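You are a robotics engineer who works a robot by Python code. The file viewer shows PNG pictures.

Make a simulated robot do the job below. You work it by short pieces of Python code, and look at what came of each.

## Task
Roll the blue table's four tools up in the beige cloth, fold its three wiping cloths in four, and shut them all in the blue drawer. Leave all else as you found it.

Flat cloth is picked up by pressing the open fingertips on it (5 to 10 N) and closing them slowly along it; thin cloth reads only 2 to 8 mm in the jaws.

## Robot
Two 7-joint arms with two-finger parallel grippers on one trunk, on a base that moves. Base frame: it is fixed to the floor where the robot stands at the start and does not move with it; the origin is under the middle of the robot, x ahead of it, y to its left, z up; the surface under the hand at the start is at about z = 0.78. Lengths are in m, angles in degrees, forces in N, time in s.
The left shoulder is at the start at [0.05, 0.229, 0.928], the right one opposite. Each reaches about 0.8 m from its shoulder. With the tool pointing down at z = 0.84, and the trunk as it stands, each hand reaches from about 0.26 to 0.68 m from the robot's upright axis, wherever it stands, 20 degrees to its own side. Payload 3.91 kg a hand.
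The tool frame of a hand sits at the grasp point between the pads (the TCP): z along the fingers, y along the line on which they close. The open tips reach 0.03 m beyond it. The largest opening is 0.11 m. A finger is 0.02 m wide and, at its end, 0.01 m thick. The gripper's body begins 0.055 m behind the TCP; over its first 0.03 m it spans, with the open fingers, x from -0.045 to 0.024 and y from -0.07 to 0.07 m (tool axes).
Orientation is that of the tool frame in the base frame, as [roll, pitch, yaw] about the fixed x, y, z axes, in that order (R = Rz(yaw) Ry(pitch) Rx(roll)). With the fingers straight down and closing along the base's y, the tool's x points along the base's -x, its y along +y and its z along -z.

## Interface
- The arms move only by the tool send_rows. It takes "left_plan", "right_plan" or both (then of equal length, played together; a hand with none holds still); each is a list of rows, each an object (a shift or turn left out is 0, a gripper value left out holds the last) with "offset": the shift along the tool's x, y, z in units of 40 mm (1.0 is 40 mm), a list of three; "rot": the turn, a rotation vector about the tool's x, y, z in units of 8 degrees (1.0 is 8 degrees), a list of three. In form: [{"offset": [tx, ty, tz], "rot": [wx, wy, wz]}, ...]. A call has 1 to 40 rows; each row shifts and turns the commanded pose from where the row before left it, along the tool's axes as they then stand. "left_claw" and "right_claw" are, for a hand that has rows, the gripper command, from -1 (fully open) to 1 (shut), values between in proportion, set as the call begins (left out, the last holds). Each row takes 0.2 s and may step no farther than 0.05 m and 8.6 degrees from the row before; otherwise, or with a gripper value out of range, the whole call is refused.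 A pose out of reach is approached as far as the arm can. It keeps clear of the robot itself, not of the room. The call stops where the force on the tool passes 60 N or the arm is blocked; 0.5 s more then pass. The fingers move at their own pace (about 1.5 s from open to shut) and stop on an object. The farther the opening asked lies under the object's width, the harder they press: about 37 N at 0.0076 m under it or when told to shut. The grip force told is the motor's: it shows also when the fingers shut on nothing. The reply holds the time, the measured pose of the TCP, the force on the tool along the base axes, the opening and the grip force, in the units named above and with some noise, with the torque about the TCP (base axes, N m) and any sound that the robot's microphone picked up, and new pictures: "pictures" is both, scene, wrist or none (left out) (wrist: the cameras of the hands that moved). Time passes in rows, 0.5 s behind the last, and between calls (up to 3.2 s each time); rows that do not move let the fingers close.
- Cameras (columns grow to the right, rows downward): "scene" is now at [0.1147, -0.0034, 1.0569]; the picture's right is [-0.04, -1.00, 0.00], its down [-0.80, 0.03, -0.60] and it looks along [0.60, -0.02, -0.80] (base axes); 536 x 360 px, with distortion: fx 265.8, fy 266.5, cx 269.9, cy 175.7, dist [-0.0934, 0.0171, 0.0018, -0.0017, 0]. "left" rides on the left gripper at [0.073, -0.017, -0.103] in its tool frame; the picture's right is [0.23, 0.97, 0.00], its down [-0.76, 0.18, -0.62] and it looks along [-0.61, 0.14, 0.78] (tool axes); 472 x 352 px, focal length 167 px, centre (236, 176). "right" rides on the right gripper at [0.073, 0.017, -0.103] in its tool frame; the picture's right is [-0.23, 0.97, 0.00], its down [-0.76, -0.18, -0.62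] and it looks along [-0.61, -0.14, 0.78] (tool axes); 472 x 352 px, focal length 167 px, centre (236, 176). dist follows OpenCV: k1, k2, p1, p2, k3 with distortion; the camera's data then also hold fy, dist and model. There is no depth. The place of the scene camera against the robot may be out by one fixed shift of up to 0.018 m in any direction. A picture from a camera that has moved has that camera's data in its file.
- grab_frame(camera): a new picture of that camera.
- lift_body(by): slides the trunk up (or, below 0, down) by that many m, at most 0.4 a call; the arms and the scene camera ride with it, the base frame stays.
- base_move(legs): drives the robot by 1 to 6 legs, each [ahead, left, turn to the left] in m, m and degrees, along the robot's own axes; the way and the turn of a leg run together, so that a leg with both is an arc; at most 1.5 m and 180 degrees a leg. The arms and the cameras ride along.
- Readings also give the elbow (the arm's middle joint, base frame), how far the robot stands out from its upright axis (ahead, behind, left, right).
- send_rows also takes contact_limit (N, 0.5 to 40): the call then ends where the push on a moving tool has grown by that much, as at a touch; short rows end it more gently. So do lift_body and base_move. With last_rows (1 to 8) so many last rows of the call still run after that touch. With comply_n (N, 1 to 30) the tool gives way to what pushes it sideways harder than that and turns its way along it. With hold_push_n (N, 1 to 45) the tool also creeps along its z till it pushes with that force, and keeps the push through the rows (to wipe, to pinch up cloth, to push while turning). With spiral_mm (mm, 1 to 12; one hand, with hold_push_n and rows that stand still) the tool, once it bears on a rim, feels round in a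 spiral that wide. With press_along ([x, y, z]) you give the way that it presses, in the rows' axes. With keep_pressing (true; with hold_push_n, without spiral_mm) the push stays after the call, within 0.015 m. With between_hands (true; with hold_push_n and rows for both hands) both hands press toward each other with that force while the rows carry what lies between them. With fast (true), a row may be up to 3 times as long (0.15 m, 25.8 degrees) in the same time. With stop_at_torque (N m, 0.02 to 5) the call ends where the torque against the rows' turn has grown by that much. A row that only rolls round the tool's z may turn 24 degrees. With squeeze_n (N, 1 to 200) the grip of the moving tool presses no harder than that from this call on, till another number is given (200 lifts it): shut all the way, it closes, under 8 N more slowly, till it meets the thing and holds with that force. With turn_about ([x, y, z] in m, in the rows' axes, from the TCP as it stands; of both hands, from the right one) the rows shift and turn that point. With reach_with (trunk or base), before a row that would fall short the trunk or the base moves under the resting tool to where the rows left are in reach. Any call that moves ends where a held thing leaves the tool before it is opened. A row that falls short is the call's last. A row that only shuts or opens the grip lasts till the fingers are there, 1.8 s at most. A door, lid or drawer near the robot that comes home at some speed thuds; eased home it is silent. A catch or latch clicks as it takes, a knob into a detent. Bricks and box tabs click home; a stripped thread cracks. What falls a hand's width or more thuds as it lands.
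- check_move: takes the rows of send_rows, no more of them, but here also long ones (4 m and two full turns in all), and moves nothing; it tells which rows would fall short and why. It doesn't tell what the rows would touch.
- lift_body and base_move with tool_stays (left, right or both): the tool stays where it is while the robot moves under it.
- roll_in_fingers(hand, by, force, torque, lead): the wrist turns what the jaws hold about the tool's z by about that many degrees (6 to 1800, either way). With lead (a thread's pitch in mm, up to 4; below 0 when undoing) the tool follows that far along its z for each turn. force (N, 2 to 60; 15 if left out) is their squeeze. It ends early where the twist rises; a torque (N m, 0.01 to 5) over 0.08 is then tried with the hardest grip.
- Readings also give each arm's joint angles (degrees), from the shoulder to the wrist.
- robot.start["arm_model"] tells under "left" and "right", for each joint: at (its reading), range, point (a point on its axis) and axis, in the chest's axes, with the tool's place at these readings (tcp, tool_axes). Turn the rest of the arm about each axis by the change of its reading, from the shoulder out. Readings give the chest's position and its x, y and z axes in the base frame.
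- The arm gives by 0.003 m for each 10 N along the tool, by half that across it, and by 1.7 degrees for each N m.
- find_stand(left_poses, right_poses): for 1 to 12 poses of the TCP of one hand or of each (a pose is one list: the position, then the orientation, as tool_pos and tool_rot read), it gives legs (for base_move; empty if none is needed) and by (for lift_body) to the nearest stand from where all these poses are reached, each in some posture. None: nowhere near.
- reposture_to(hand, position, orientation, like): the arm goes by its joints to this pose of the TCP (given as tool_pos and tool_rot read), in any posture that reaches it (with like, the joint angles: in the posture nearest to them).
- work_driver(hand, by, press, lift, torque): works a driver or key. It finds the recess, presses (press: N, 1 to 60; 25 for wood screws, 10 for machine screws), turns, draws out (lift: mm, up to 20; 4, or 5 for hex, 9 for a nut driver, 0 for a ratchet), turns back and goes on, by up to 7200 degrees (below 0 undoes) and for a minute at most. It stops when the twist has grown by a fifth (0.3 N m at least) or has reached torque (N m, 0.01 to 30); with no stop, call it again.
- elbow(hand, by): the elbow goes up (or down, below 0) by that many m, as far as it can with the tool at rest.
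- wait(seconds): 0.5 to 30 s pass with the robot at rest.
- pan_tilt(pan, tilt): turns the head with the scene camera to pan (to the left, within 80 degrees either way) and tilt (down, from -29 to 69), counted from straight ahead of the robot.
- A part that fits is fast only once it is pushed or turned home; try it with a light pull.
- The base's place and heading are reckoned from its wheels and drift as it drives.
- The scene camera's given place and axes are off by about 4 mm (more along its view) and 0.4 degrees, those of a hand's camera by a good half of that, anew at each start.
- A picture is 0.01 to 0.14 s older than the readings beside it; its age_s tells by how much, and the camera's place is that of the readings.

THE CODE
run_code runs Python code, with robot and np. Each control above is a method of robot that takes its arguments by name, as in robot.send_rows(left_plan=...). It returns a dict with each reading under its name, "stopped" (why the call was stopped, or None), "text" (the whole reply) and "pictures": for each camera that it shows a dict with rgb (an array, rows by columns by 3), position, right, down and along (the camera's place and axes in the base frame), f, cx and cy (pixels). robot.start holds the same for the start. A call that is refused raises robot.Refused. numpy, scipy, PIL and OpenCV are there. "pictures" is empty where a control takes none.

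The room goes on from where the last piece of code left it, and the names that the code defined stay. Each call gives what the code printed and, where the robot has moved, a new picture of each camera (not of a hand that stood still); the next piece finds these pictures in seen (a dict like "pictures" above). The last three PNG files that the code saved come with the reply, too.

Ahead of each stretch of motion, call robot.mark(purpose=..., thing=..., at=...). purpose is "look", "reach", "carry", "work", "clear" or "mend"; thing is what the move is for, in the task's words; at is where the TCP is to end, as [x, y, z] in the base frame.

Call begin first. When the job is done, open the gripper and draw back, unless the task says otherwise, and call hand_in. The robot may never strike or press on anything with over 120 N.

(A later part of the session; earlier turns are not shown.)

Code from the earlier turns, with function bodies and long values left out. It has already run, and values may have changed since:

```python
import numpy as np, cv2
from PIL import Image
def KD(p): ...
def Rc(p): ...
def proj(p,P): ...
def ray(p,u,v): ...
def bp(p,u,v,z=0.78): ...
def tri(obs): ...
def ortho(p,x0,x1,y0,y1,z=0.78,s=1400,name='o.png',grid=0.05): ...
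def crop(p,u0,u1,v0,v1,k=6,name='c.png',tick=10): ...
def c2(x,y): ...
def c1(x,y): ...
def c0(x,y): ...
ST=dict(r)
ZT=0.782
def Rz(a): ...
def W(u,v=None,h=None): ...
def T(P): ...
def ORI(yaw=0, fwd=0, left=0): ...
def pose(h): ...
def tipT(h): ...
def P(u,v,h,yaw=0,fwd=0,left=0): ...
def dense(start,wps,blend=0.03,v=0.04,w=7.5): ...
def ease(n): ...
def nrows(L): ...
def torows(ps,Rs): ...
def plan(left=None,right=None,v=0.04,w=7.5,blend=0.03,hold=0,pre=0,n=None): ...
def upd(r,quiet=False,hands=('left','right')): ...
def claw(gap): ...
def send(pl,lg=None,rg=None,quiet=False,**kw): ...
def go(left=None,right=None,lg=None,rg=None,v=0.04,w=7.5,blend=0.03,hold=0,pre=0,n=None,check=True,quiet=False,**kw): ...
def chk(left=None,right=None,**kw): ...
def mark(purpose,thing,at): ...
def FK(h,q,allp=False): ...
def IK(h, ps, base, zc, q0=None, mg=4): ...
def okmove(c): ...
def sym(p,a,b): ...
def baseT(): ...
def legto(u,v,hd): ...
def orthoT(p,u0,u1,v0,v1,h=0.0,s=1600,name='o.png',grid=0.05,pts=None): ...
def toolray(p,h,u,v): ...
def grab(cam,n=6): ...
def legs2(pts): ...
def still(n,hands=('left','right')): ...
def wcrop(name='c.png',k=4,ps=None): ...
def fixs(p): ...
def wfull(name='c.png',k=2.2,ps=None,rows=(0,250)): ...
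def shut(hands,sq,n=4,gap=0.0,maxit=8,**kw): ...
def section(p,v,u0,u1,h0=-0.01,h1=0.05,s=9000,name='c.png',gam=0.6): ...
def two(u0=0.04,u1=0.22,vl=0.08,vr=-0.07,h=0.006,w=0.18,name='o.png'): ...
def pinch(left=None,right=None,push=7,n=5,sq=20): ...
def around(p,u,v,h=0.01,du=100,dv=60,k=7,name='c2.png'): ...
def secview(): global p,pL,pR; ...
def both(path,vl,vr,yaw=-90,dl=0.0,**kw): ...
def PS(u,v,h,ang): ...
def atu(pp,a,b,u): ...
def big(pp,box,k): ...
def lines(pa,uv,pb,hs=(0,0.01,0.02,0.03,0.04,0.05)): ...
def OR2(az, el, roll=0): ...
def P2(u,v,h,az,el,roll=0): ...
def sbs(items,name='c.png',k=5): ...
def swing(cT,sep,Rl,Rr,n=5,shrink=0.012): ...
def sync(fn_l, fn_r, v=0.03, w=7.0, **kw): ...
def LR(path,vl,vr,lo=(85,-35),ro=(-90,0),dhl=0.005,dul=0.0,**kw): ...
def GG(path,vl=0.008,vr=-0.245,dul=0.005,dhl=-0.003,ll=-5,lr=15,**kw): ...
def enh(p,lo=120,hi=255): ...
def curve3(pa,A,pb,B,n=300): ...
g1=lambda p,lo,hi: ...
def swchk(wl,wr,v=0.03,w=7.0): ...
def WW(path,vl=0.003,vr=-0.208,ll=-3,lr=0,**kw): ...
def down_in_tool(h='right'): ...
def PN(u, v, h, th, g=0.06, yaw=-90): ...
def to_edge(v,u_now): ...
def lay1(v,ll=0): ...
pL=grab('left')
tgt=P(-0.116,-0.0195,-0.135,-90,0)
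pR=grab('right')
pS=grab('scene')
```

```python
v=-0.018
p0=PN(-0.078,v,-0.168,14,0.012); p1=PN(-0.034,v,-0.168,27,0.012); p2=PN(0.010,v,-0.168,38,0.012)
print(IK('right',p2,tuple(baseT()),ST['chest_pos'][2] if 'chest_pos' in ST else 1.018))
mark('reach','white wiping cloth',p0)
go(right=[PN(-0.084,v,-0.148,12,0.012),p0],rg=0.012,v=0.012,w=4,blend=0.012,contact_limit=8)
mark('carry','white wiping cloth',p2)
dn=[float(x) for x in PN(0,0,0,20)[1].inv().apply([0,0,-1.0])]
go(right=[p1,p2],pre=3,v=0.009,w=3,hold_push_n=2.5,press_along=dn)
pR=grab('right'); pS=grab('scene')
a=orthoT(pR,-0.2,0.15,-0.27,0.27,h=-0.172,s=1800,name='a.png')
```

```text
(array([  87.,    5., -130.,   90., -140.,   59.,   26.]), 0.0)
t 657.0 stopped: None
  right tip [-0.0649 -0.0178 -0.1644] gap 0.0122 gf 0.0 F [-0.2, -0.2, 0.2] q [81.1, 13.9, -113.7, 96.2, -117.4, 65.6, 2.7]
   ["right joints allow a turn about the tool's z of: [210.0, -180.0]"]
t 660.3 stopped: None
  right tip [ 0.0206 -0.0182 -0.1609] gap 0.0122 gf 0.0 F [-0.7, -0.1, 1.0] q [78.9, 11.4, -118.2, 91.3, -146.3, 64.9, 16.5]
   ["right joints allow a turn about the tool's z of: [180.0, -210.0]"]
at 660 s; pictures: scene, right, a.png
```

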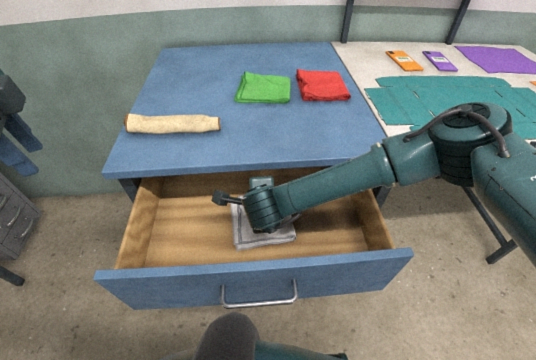

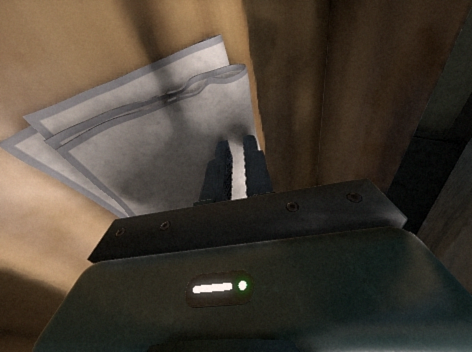

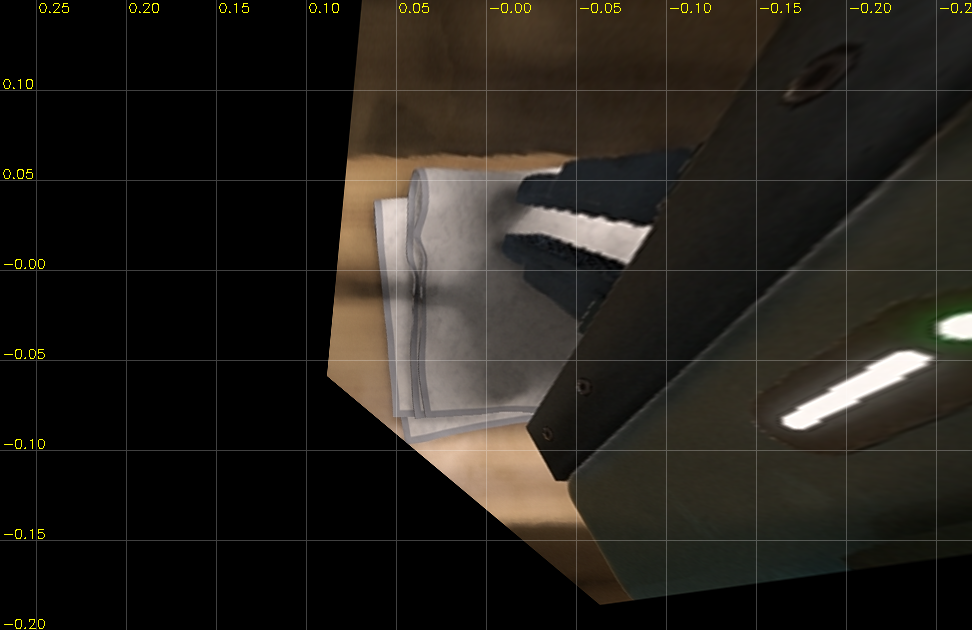

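```python
import linecache
ks=[k for k in linecache.cache if not k.startswith('/')]
print(ks[-20:])
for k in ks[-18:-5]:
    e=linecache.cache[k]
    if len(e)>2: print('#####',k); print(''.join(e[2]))
b=orthoT(pS,-0.05,0.42,-0.33,0.33,h=0.004,s=1700,name='b.png')
```

```text
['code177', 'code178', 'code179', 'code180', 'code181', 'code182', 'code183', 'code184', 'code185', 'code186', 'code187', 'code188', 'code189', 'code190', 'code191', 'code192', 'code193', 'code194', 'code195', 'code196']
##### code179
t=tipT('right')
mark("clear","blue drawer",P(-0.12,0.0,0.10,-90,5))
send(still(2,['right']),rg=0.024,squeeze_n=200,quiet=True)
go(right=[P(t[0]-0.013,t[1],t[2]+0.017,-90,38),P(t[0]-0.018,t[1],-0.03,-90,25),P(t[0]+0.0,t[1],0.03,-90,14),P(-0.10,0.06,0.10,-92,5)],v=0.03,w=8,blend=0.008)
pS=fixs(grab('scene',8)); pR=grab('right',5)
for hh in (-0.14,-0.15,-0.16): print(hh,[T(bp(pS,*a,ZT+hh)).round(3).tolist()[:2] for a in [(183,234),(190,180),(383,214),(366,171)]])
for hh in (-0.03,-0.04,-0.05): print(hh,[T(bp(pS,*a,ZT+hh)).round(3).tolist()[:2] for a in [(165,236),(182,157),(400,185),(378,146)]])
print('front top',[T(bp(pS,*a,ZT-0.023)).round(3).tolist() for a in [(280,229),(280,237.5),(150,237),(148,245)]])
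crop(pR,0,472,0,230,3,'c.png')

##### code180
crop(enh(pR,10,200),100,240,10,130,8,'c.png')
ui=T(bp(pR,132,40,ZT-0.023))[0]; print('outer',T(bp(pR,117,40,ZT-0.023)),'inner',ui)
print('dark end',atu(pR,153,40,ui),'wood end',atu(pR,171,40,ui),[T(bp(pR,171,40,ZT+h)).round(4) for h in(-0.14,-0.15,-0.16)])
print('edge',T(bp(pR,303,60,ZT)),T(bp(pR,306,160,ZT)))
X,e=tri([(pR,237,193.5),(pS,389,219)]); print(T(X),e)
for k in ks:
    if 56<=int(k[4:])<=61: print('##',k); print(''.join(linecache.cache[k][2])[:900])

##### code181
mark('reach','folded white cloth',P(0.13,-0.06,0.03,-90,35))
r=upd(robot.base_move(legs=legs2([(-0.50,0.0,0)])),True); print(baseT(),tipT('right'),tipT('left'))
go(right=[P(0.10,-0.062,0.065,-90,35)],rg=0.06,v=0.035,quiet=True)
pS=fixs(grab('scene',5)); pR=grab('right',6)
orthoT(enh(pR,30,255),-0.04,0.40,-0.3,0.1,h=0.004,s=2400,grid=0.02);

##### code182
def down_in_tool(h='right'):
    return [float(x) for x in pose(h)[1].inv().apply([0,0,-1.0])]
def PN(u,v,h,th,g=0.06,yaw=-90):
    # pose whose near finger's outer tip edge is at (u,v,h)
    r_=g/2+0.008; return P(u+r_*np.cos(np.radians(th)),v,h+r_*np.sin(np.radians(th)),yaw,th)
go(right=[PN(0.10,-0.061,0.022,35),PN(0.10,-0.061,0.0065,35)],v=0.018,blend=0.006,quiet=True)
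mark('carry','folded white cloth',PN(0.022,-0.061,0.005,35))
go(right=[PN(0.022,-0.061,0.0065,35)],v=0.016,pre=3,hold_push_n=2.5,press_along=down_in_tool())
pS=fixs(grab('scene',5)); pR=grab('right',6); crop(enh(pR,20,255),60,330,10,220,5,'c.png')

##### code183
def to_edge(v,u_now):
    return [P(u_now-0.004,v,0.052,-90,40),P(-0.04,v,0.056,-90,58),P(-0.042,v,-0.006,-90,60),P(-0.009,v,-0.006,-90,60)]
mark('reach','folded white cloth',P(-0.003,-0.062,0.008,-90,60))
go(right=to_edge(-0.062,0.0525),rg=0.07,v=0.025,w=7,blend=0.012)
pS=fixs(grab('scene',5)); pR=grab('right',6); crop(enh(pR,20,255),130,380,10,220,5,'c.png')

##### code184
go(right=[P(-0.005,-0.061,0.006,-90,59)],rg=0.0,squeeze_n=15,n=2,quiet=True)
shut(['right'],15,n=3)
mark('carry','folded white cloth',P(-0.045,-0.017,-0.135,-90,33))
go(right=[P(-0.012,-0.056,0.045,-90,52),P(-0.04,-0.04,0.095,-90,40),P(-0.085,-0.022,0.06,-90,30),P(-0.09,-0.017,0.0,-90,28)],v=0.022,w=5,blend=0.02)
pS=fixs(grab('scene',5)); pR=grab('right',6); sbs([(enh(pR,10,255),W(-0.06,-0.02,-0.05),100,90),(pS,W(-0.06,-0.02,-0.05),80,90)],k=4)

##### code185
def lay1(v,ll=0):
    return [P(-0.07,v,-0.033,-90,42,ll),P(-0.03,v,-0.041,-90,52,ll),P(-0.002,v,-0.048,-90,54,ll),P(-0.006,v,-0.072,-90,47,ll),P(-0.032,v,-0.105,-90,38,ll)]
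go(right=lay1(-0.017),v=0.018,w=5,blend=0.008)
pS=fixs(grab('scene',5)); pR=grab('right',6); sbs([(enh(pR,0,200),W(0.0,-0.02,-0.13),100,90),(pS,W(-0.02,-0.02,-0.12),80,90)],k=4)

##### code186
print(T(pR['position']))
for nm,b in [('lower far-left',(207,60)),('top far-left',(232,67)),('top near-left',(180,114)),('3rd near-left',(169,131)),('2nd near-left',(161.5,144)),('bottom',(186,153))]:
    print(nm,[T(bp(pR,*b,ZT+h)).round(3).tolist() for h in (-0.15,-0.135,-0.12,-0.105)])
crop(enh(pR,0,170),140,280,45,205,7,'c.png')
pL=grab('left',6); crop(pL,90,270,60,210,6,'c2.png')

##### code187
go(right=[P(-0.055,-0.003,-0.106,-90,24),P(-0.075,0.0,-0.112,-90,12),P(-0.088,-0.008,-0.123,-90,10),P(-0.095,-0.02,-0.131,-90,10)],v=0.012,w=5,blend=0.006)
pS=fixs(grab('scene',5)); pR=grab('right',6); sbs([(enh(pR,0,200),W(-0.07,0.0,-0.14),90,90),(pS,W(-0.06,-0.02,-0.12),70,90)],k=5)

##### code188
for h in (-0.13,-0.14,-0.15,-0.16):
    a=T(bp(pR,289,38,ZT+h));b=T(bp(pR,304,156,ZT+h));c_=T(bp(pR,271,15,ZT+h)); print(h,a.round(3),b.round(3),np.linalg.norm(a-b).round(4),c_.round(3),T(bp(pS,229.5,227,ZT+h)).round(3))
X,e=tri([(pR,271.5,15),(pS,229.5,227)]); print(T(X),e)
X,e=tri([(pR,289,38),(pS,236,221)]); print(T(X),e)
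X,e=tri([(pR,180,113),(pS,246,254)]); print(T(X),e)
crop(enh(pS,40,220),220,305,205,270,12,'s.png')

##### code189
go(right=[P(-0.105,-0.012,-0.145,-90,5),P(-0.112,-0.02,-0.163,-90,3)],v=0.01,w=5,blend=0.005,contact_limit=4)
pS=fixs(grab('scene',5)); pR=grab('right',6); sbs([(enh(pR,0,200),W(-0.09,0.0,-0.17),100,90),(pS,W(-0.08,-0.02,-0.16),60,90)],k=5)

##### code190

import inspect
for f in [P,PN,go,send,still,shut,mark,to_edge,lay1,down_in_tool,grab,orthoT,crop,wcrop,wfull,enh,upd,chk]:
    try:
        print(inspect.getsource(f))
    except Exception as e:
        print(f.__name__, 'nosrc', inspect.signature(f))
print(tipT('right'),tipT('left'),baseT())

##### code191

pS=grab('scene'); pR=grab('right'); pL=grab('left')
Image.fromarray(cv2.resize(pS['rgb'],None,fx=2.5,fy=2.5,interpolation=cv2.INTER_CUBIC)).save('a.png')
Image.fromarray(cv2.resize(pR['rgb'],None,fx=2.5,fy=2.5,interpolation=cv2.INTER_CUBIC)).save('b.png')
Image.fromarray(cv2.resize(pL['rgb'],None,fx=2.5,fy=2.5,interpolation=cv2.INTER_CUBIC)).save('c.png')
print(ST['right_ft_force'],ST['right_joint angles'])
at 660 s; pictures: b.png
```

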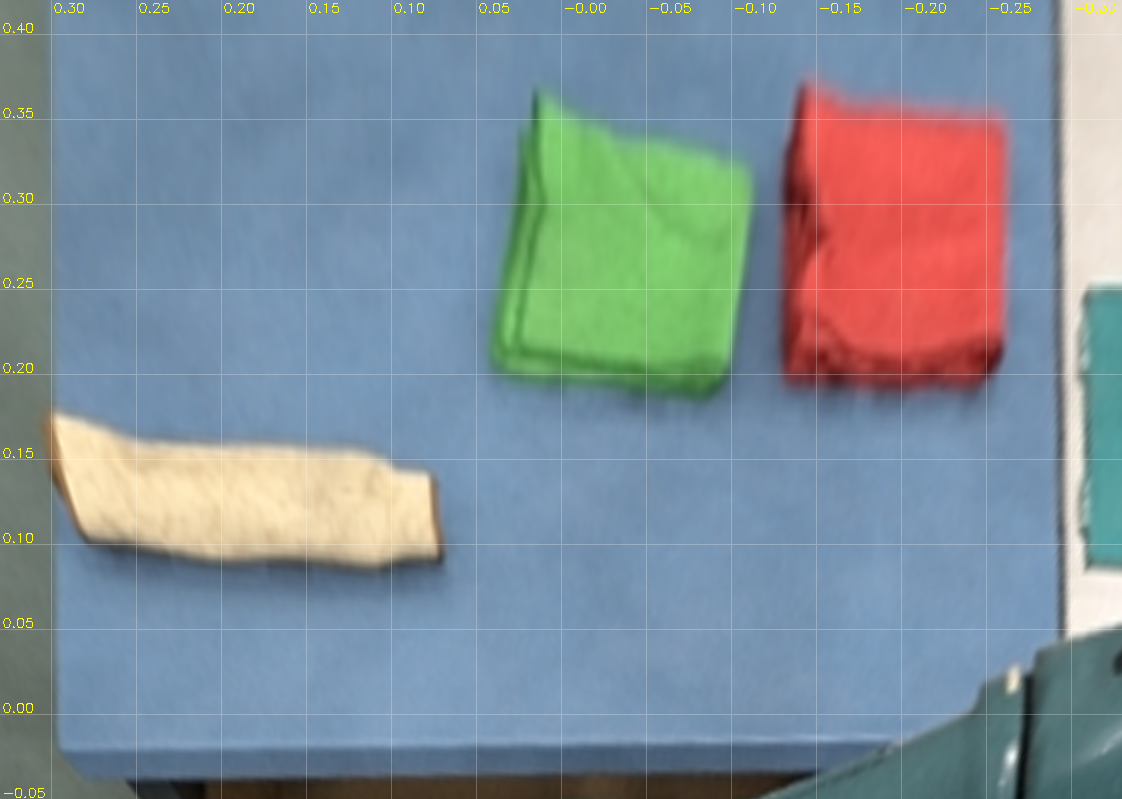

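```python
v=-0.036
print(IK('right',PN(0.262,v,0.0065,45),tuple(baseT()),1.018))
out=[P(0.016,-0.018,-0.148,-90,38),P(-0.035,-0.02,-0.085,-90,36),P(-0.075,-0.022,-0.01,-90,34)]
mark('clear','white wiping cloth',out[-1])
go(right=out,v=0.025,blend=0.01,quiet=True)
mark('reach','green wiping cloth',PN(0.262,v,0.0065,45))
go(right=[P(-0.05,-0.026,0.06,-90,36),P(0.15,-0.033,0.075,-90,42),PN(0.25,v,0.03,45)],rg=0.06,v=0.04,blend=0.03)
pS=fixs(grab('scene',5)); pR=grab('right',6)
orthoT(enh(pR,20,255),0.1,0.42,-0.28,0.1,h=0.006,s=2400,grid=0.02,name='a.png');
orthoT(pS,-0.2,0.2,-0.3,0.3,h=-0.175,s=1600,name='b.png');
```

```text
(array([  85.,  -15.,  -92.,    8., -113.,   44.,  -57.]), 8.0)
t 665.3 stopped: None
  right tip [ 0.2774 -0.0384  0.0547] gap 0.0601 gf 0.0 F [-0.1, 0.2, 0.3] q [89.1, -8.1, -96.2, 21.4, -111.6, 49.6, -49.7]
   ["right joints allow a turn about the tool's z of: [220.0, -120.0]"]
at 665 s; pictures: scene, right, a.png, b.png
```

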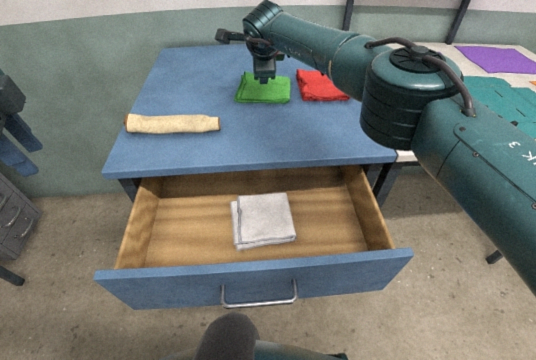

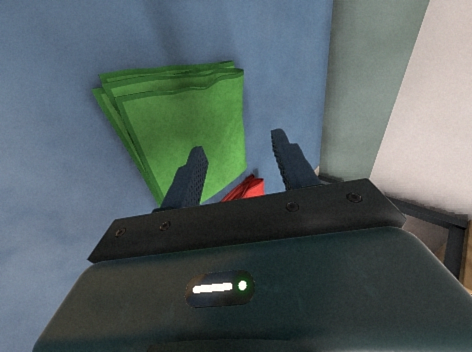

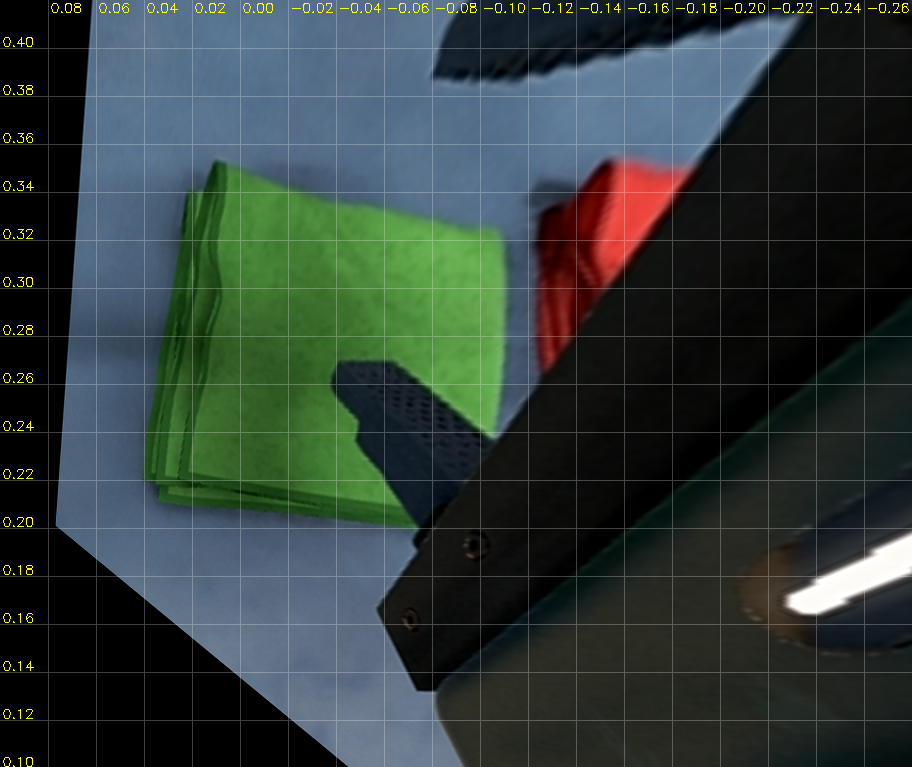

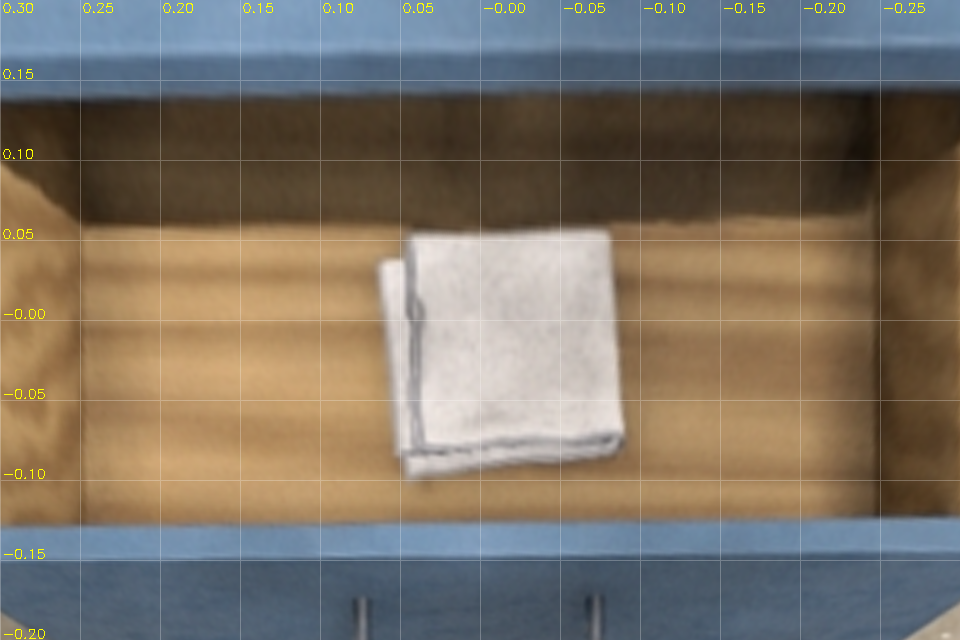

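```python
print(tipT('right'))
v=-0.036
go(right=[PN(0.251,v,0.0065,48)],v=0.012,w=3)
mark('carry','green wiping cloth',PN(0.014,v,0.0065,48))
go(right=[PN(0.22,v,0.0065,48)],v=0.008,pre=3,hold_push_n=2.5,press_along=down_in_tool(),quiet=True) if False else None
pl=plan(None,[PN(0.014,v,0.0065,48)],0.016,7.5,0.03,0,3,None)
send(pl,hold_push_n=2.5,press_along=down_in_tool())
pS=fixs(grab('scene',5)); pR=grab('right',6)
orthoT(enh(pR,20,255),-0.1,0.22,-0.28,0.1,h=0.004,s=2400,grid=0.02,name='a.png');
orthoT(pS,-0.1,0.4,-0.3,0.3,h=0.004,s=1600,name='b.png');
```

```text
[ 0.2774 -0.0384  0.0547]
t 666.3 stopped: None
  right tip [ 0.2758 -0.0357  0.0349] gap 0.0601 gf 0.0 F [-0.4, -0.6, 0.6] q [87.8, -4.2, -100.5, 30.7, -118.1, 46.1, -38.6]
   ["right joints allow a turn about the tool's z of: [220.0, -130.0]"]
t 670.7 stopped: None
  right tip [ 0.0389 -0.0351  0.0333] gap 0.0598 gf 0.1 F [0.8, -0.5, 2.6] q [95.3, 21.2, -105.3, 109.6, -139.2, 78.6, 9.3]
   ["right joints allow a turn about the tool's z of: [190.0, -210.0]"]
at 671 s; pictures: scene, right, a.png, b.png
```

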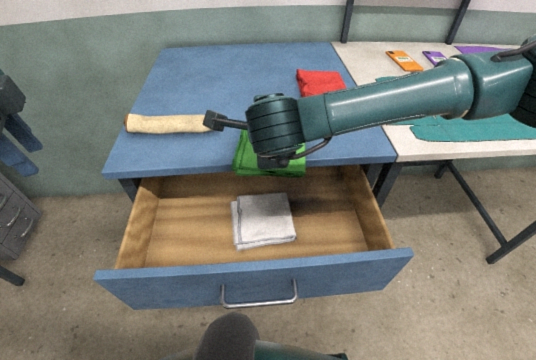

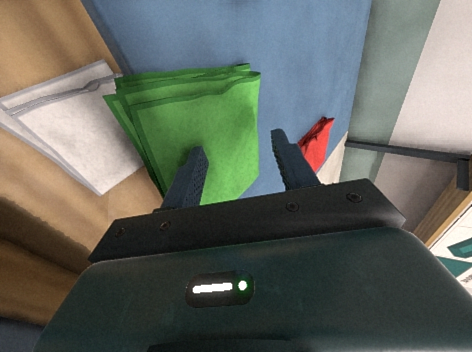

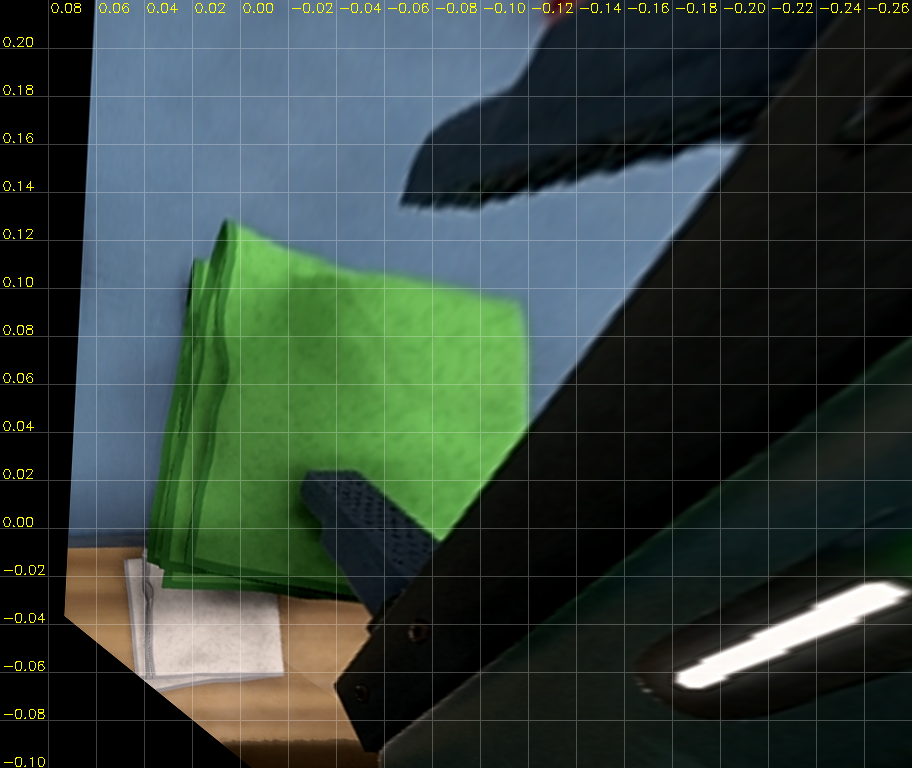

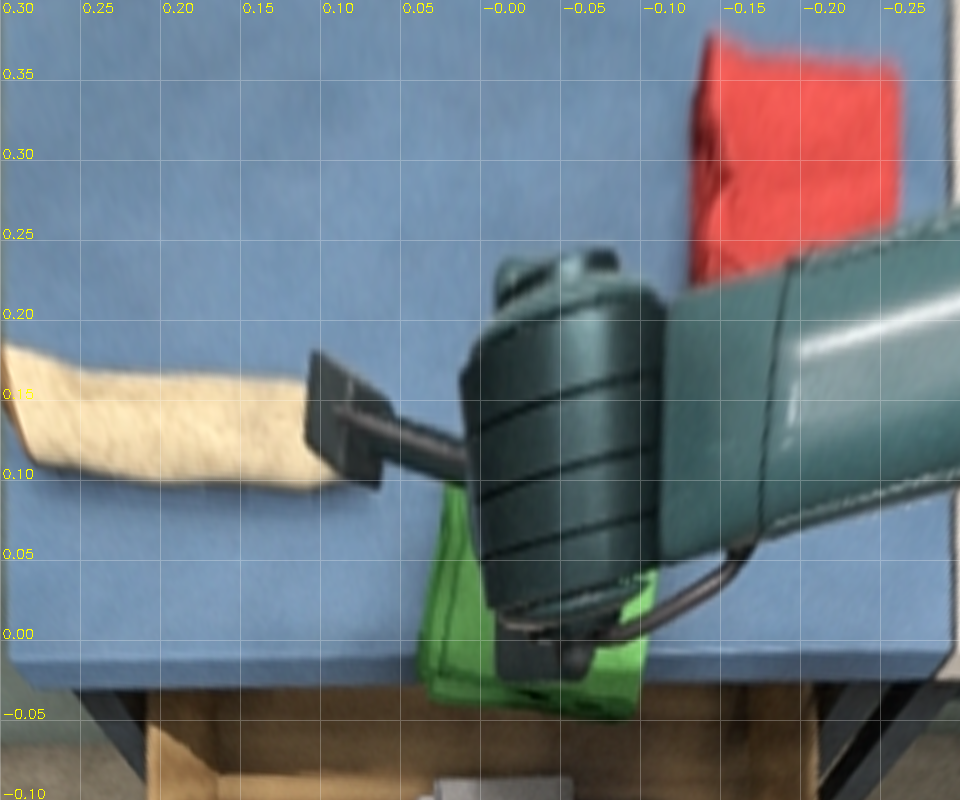

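```python
v=-0.036
go(right=[PN(0.004,v,0.0052,48)],n=2,hold_push_n=2.5,press_along=down_in_tool(),quiet=True)
t=tipT('right'); print(t)
mark('reach','green wiping cloth',P(-0.005,-0.046,0.006,-90,59))
ve=-0.046
go(right=[P(t[0]-0.002,v,0.056,-90,50),P(-0.04,ve,0.058,-90,58),P(-0.042,ve,-0.006,-90,60),P(-0.009,ve,-0.006,-90,60)],rg=0.066,v=0.025,w=7,blend=0.012)
pS=fixs(grab('scene',5)); pR=grab('right',6); crop(enh(pR,10,220),130,380,10,220,5,'c.png')
```

```text
[ 0.0297 -0.0367  0.0334]
t 674.4 stopped: None
  right tip [-0.0081 -0.0464 -0.0071] gap 0.0655 gf 0.0 F [-0.3, 0.1, 0.5] q [90.0, 19.6, -116.4, 120.1, -161.2, 89.3, 25.9]
   ["right joints allow a turn about the tool's z of: [150.0, -230.0]"]
at 674 s; pictures: scene, right, c.png
```

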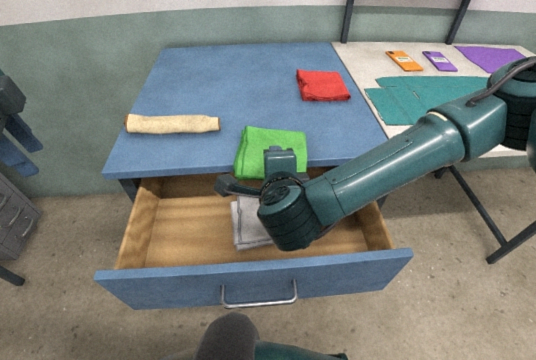

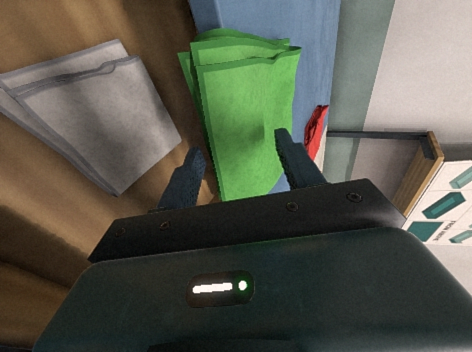

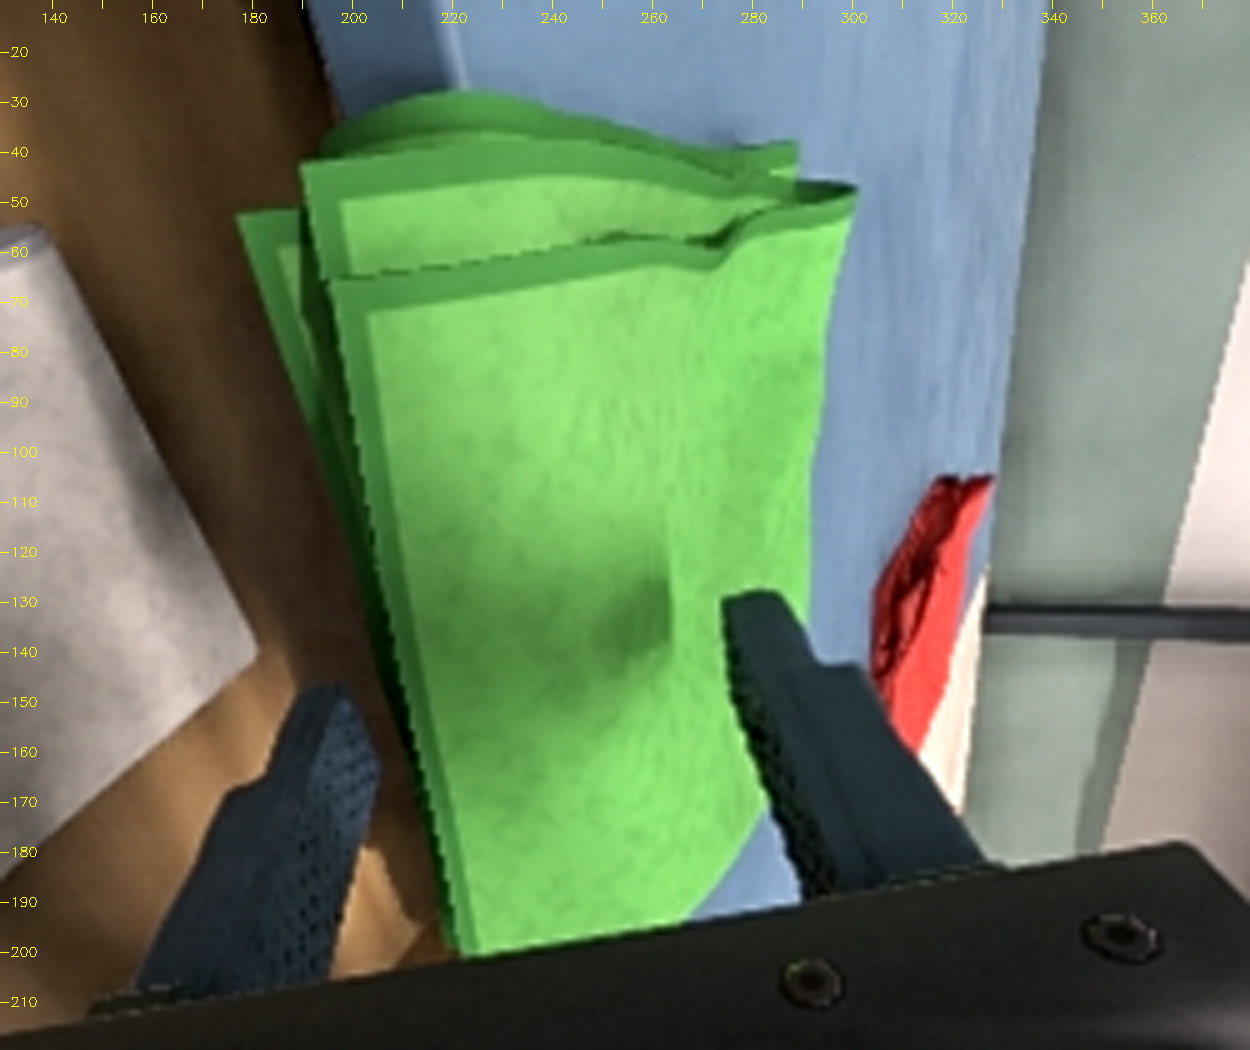

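```python
go(right=[P(-0.005,-0.046,0.006,-90,59)],rg=0.0,squeeze_n=15,n=2,quiet=True)
shut(['right'],15,n=3)
g=ST['right_finger_gap']
if g>0.005:
    mark('carry','green wiping cloth',P(-0.112,0.126,-0.163,-90,3))
    go(right=[P(-0.012,-0.042,0.045,-90,52),P(-0.04,-0.01,0.095,-90,40),P(-0.085,0.075,0.07,-90,30),P(-0.09,0.115,0.0,-90,28)],v=0.024,w=5,blend=0.025)
pS=fixs(grab('scene',5)); pR=grab('right',6); t=tipT('right'); sbs([(enh(pR,10,255),W(t[0]+0.03,t[1],t[2]-0.05),100,90),(pS,W(t[0]+0.03,t[1],t[2]-0.05),80,90)],k=4)
```

```text
shut [('right', 0.0086, 12.3, array([-0.0055, -0.0454,  0.0066]), [-0.1, 0.3, 0.1])]
t 681.2 stopped: None
  right tip [-0.0907  0.1153 -0.0002] gap 0.0065 gf 17.6 F [-0.5, -0.2, -0.5] q [92.4, -6.1, -98.8, 97.7, -116.5, 87.8, 16.2]
   ["right joints allow a turn about the tool's z of: [180.0, -190.0]"]
at 683 s; pictures: scene, right, c.png
```

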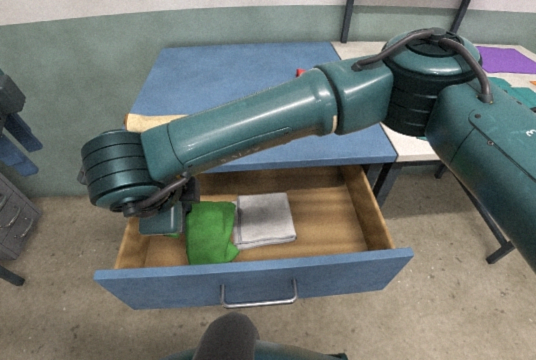

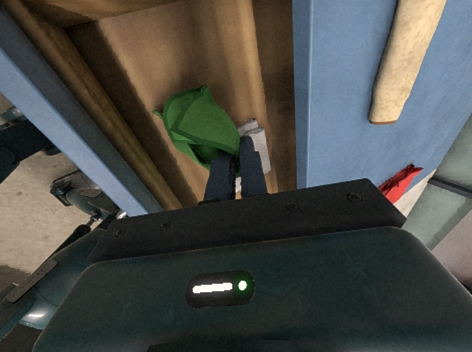

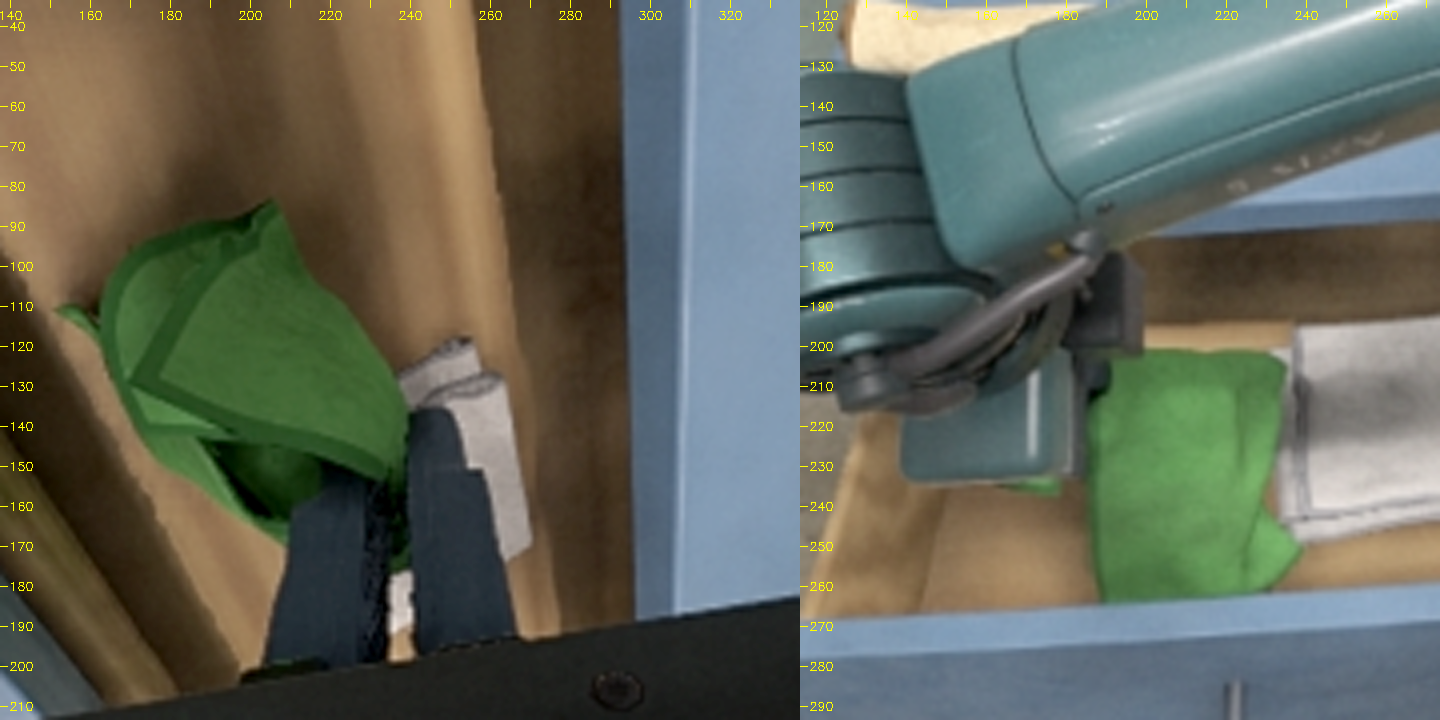

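```python
pL=grab('left',6)
crop(enh(pR,0,170),140,280,70,200,8,'a.png')
crop(enh(pS,0,200),150,260,185,280,10,'b.png')
crop(pL,60,330,40,230,4,'c.png')
print(T(pR['position']),T(pS['position']))
for nm,b in [('far-left',(206,84)),('top near-left',(171,127)),('tip at left',(152,111))]:
    print(nm,[T(bp(pR,*b,ZT+h)).round(3).tolist() for h in (-0.04,-0.06,-0.08,-0.10,-0.12)])
for nm,b in [('right tip',(239,250)),('top right',(234,205)),('low',(190,262))]:
    print(nm,[T(bp(pS,*b,ZT+h)).round(3).tolist() for h in (-0.02,-0.04,-0.06,-0.08,-0.10,-0.12)])
```

```text
[-0.1394  0.1879  0.1256] [-0.373  -0.0088  0.3686]
far-left [[-0.087, 0.167, -0.04], [-0.081, 0.164, -0.06], [-0.075, 0.161, -0.08], [-0.068, 0.159, -0.1], [-0.062, 0.156, -0.12]]
top near-left [[-0.132, 0.143, -0.04], [-0.131, 0.138, -0.06], [-0.13, 0.132, -0.08], [-0.129, 0.127, -0.1], [-0.128, 0.122, -0.12]]
tip at left [[-0.14, 0.161, -0.04], [-0.14, 0.158, -0.06], [-0.14, 0.154, -0.08], [-0.14, 0.151, -0.1], [-0.141, 0.148, -0.12]]
right tip [[-0.177, 0.026, -0.02], [-0.167, 0.028, -0.04], [-0.157, 0.03, -0.06], [-0.147, 0.032, -0.08], [-0.137, 0.034, -0.1], [-0.127, 0.035, -0.12]]
top right [[-0.089, 0.036, -0.02], [-0.075, 0.038, -0.04], [-0.06, 0.04, -0.06], [-0.045, 0.043, -0.08], [-0.031, 0.045, -0.1], [-0.016, 0.047, -0.12]]
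low [[-0.193, 0.102, -0.02], [-0.184, 0.108, -0.04], [-0.174, 0.113, -0.06], [-0.165, 0.119, -0.08], [-0.156, 0.125, -0.1], [-0.147, 0.13, -0.12]]
at 683 s; pictures: a.png, b.png, c.png
```

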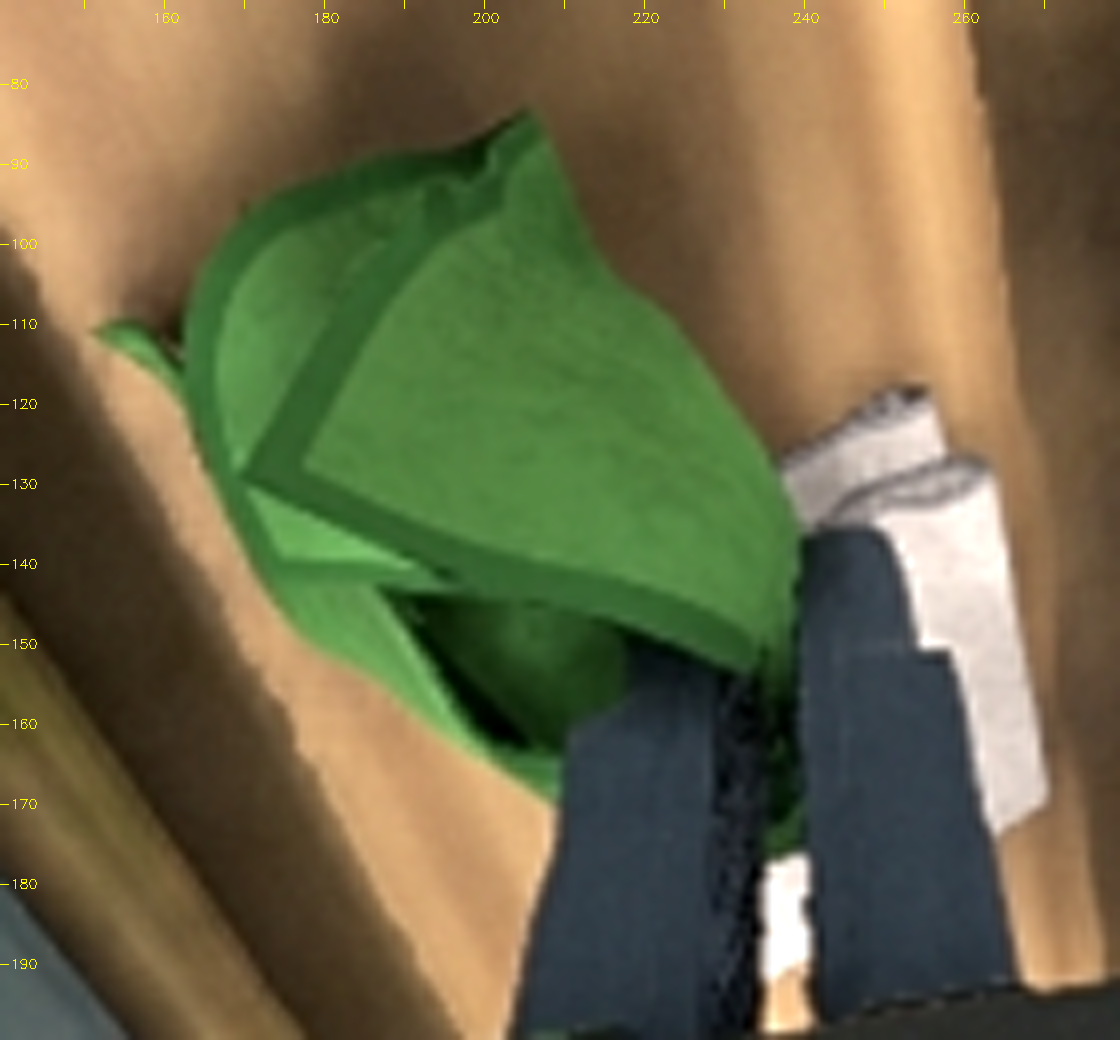

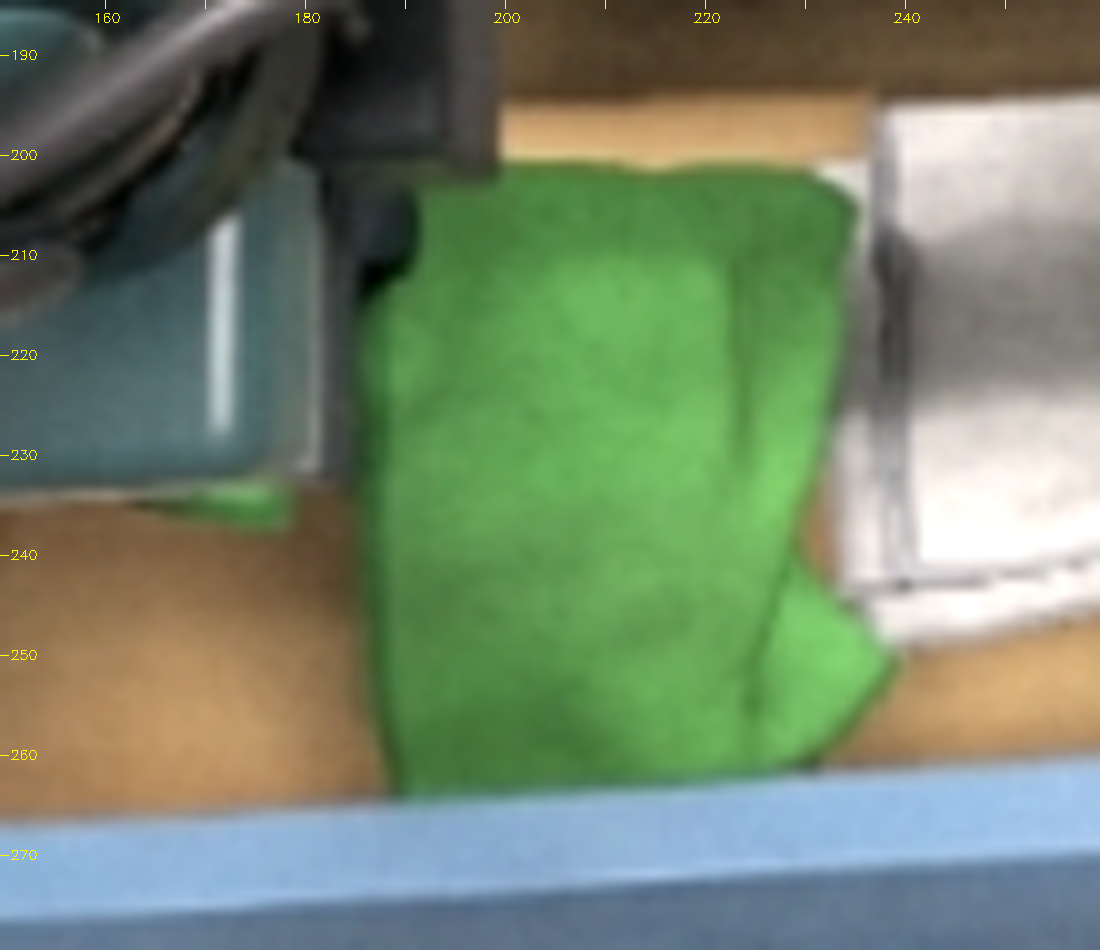

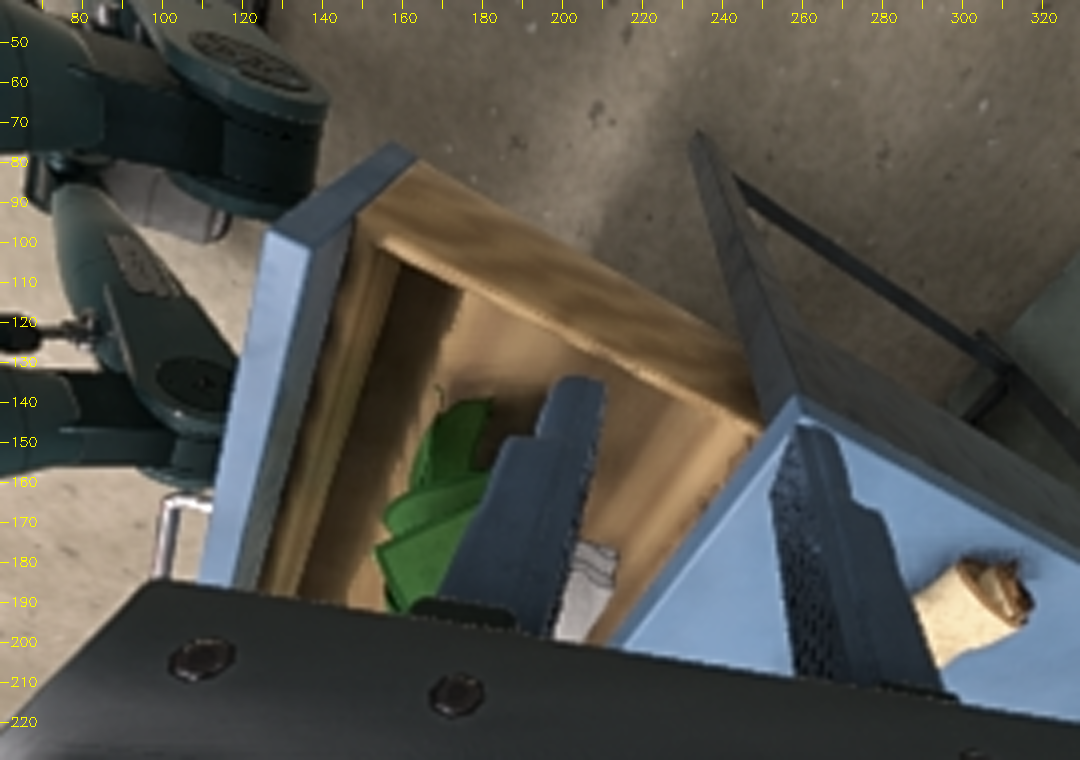

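```python
tgt=P(0.07,-0.02,0.30,-90,45)
print(IK('right',tgt,tuple(baseT()),1.018))
mark('mend','green wiping cloth',tgt)
go(right=[P(-0.085,0.11,0.12,-90,32),P(-0.06,0.06,0.27,-90,40),tgt],v=0.026,w=5,blend=0.04)
r=upd(robot.pan_tilt(pan=0,tilt=34),True)
pS=fixs(grab('scene',8)); pR=grab('right',6); pL=grab('left',6)
crop(enh(pS,0,220),180,380,40,260,5,'a.png'); crop(enh(pR,0,200),100,300,50,210,6,'b.png')
```

```text
(array([ 115.,   14.,  -82.,   85., -110.,   91.,  -21.]), 0.0)
t 687.6 stopped: None
  right tip [ 0.071  -0.0196  0.2994] gap 0.0065 gf 17.3 F [-0.2, -0.2, -0.2] q [116.7, 14.7, -83.6, 83.9, -107.6, 89.9, -21.7]
   ["right joints allow a turn about the tool's z of: [210.0, -150.0]"]
at 690 s; pictures: scene, right, a.png, b.png
```

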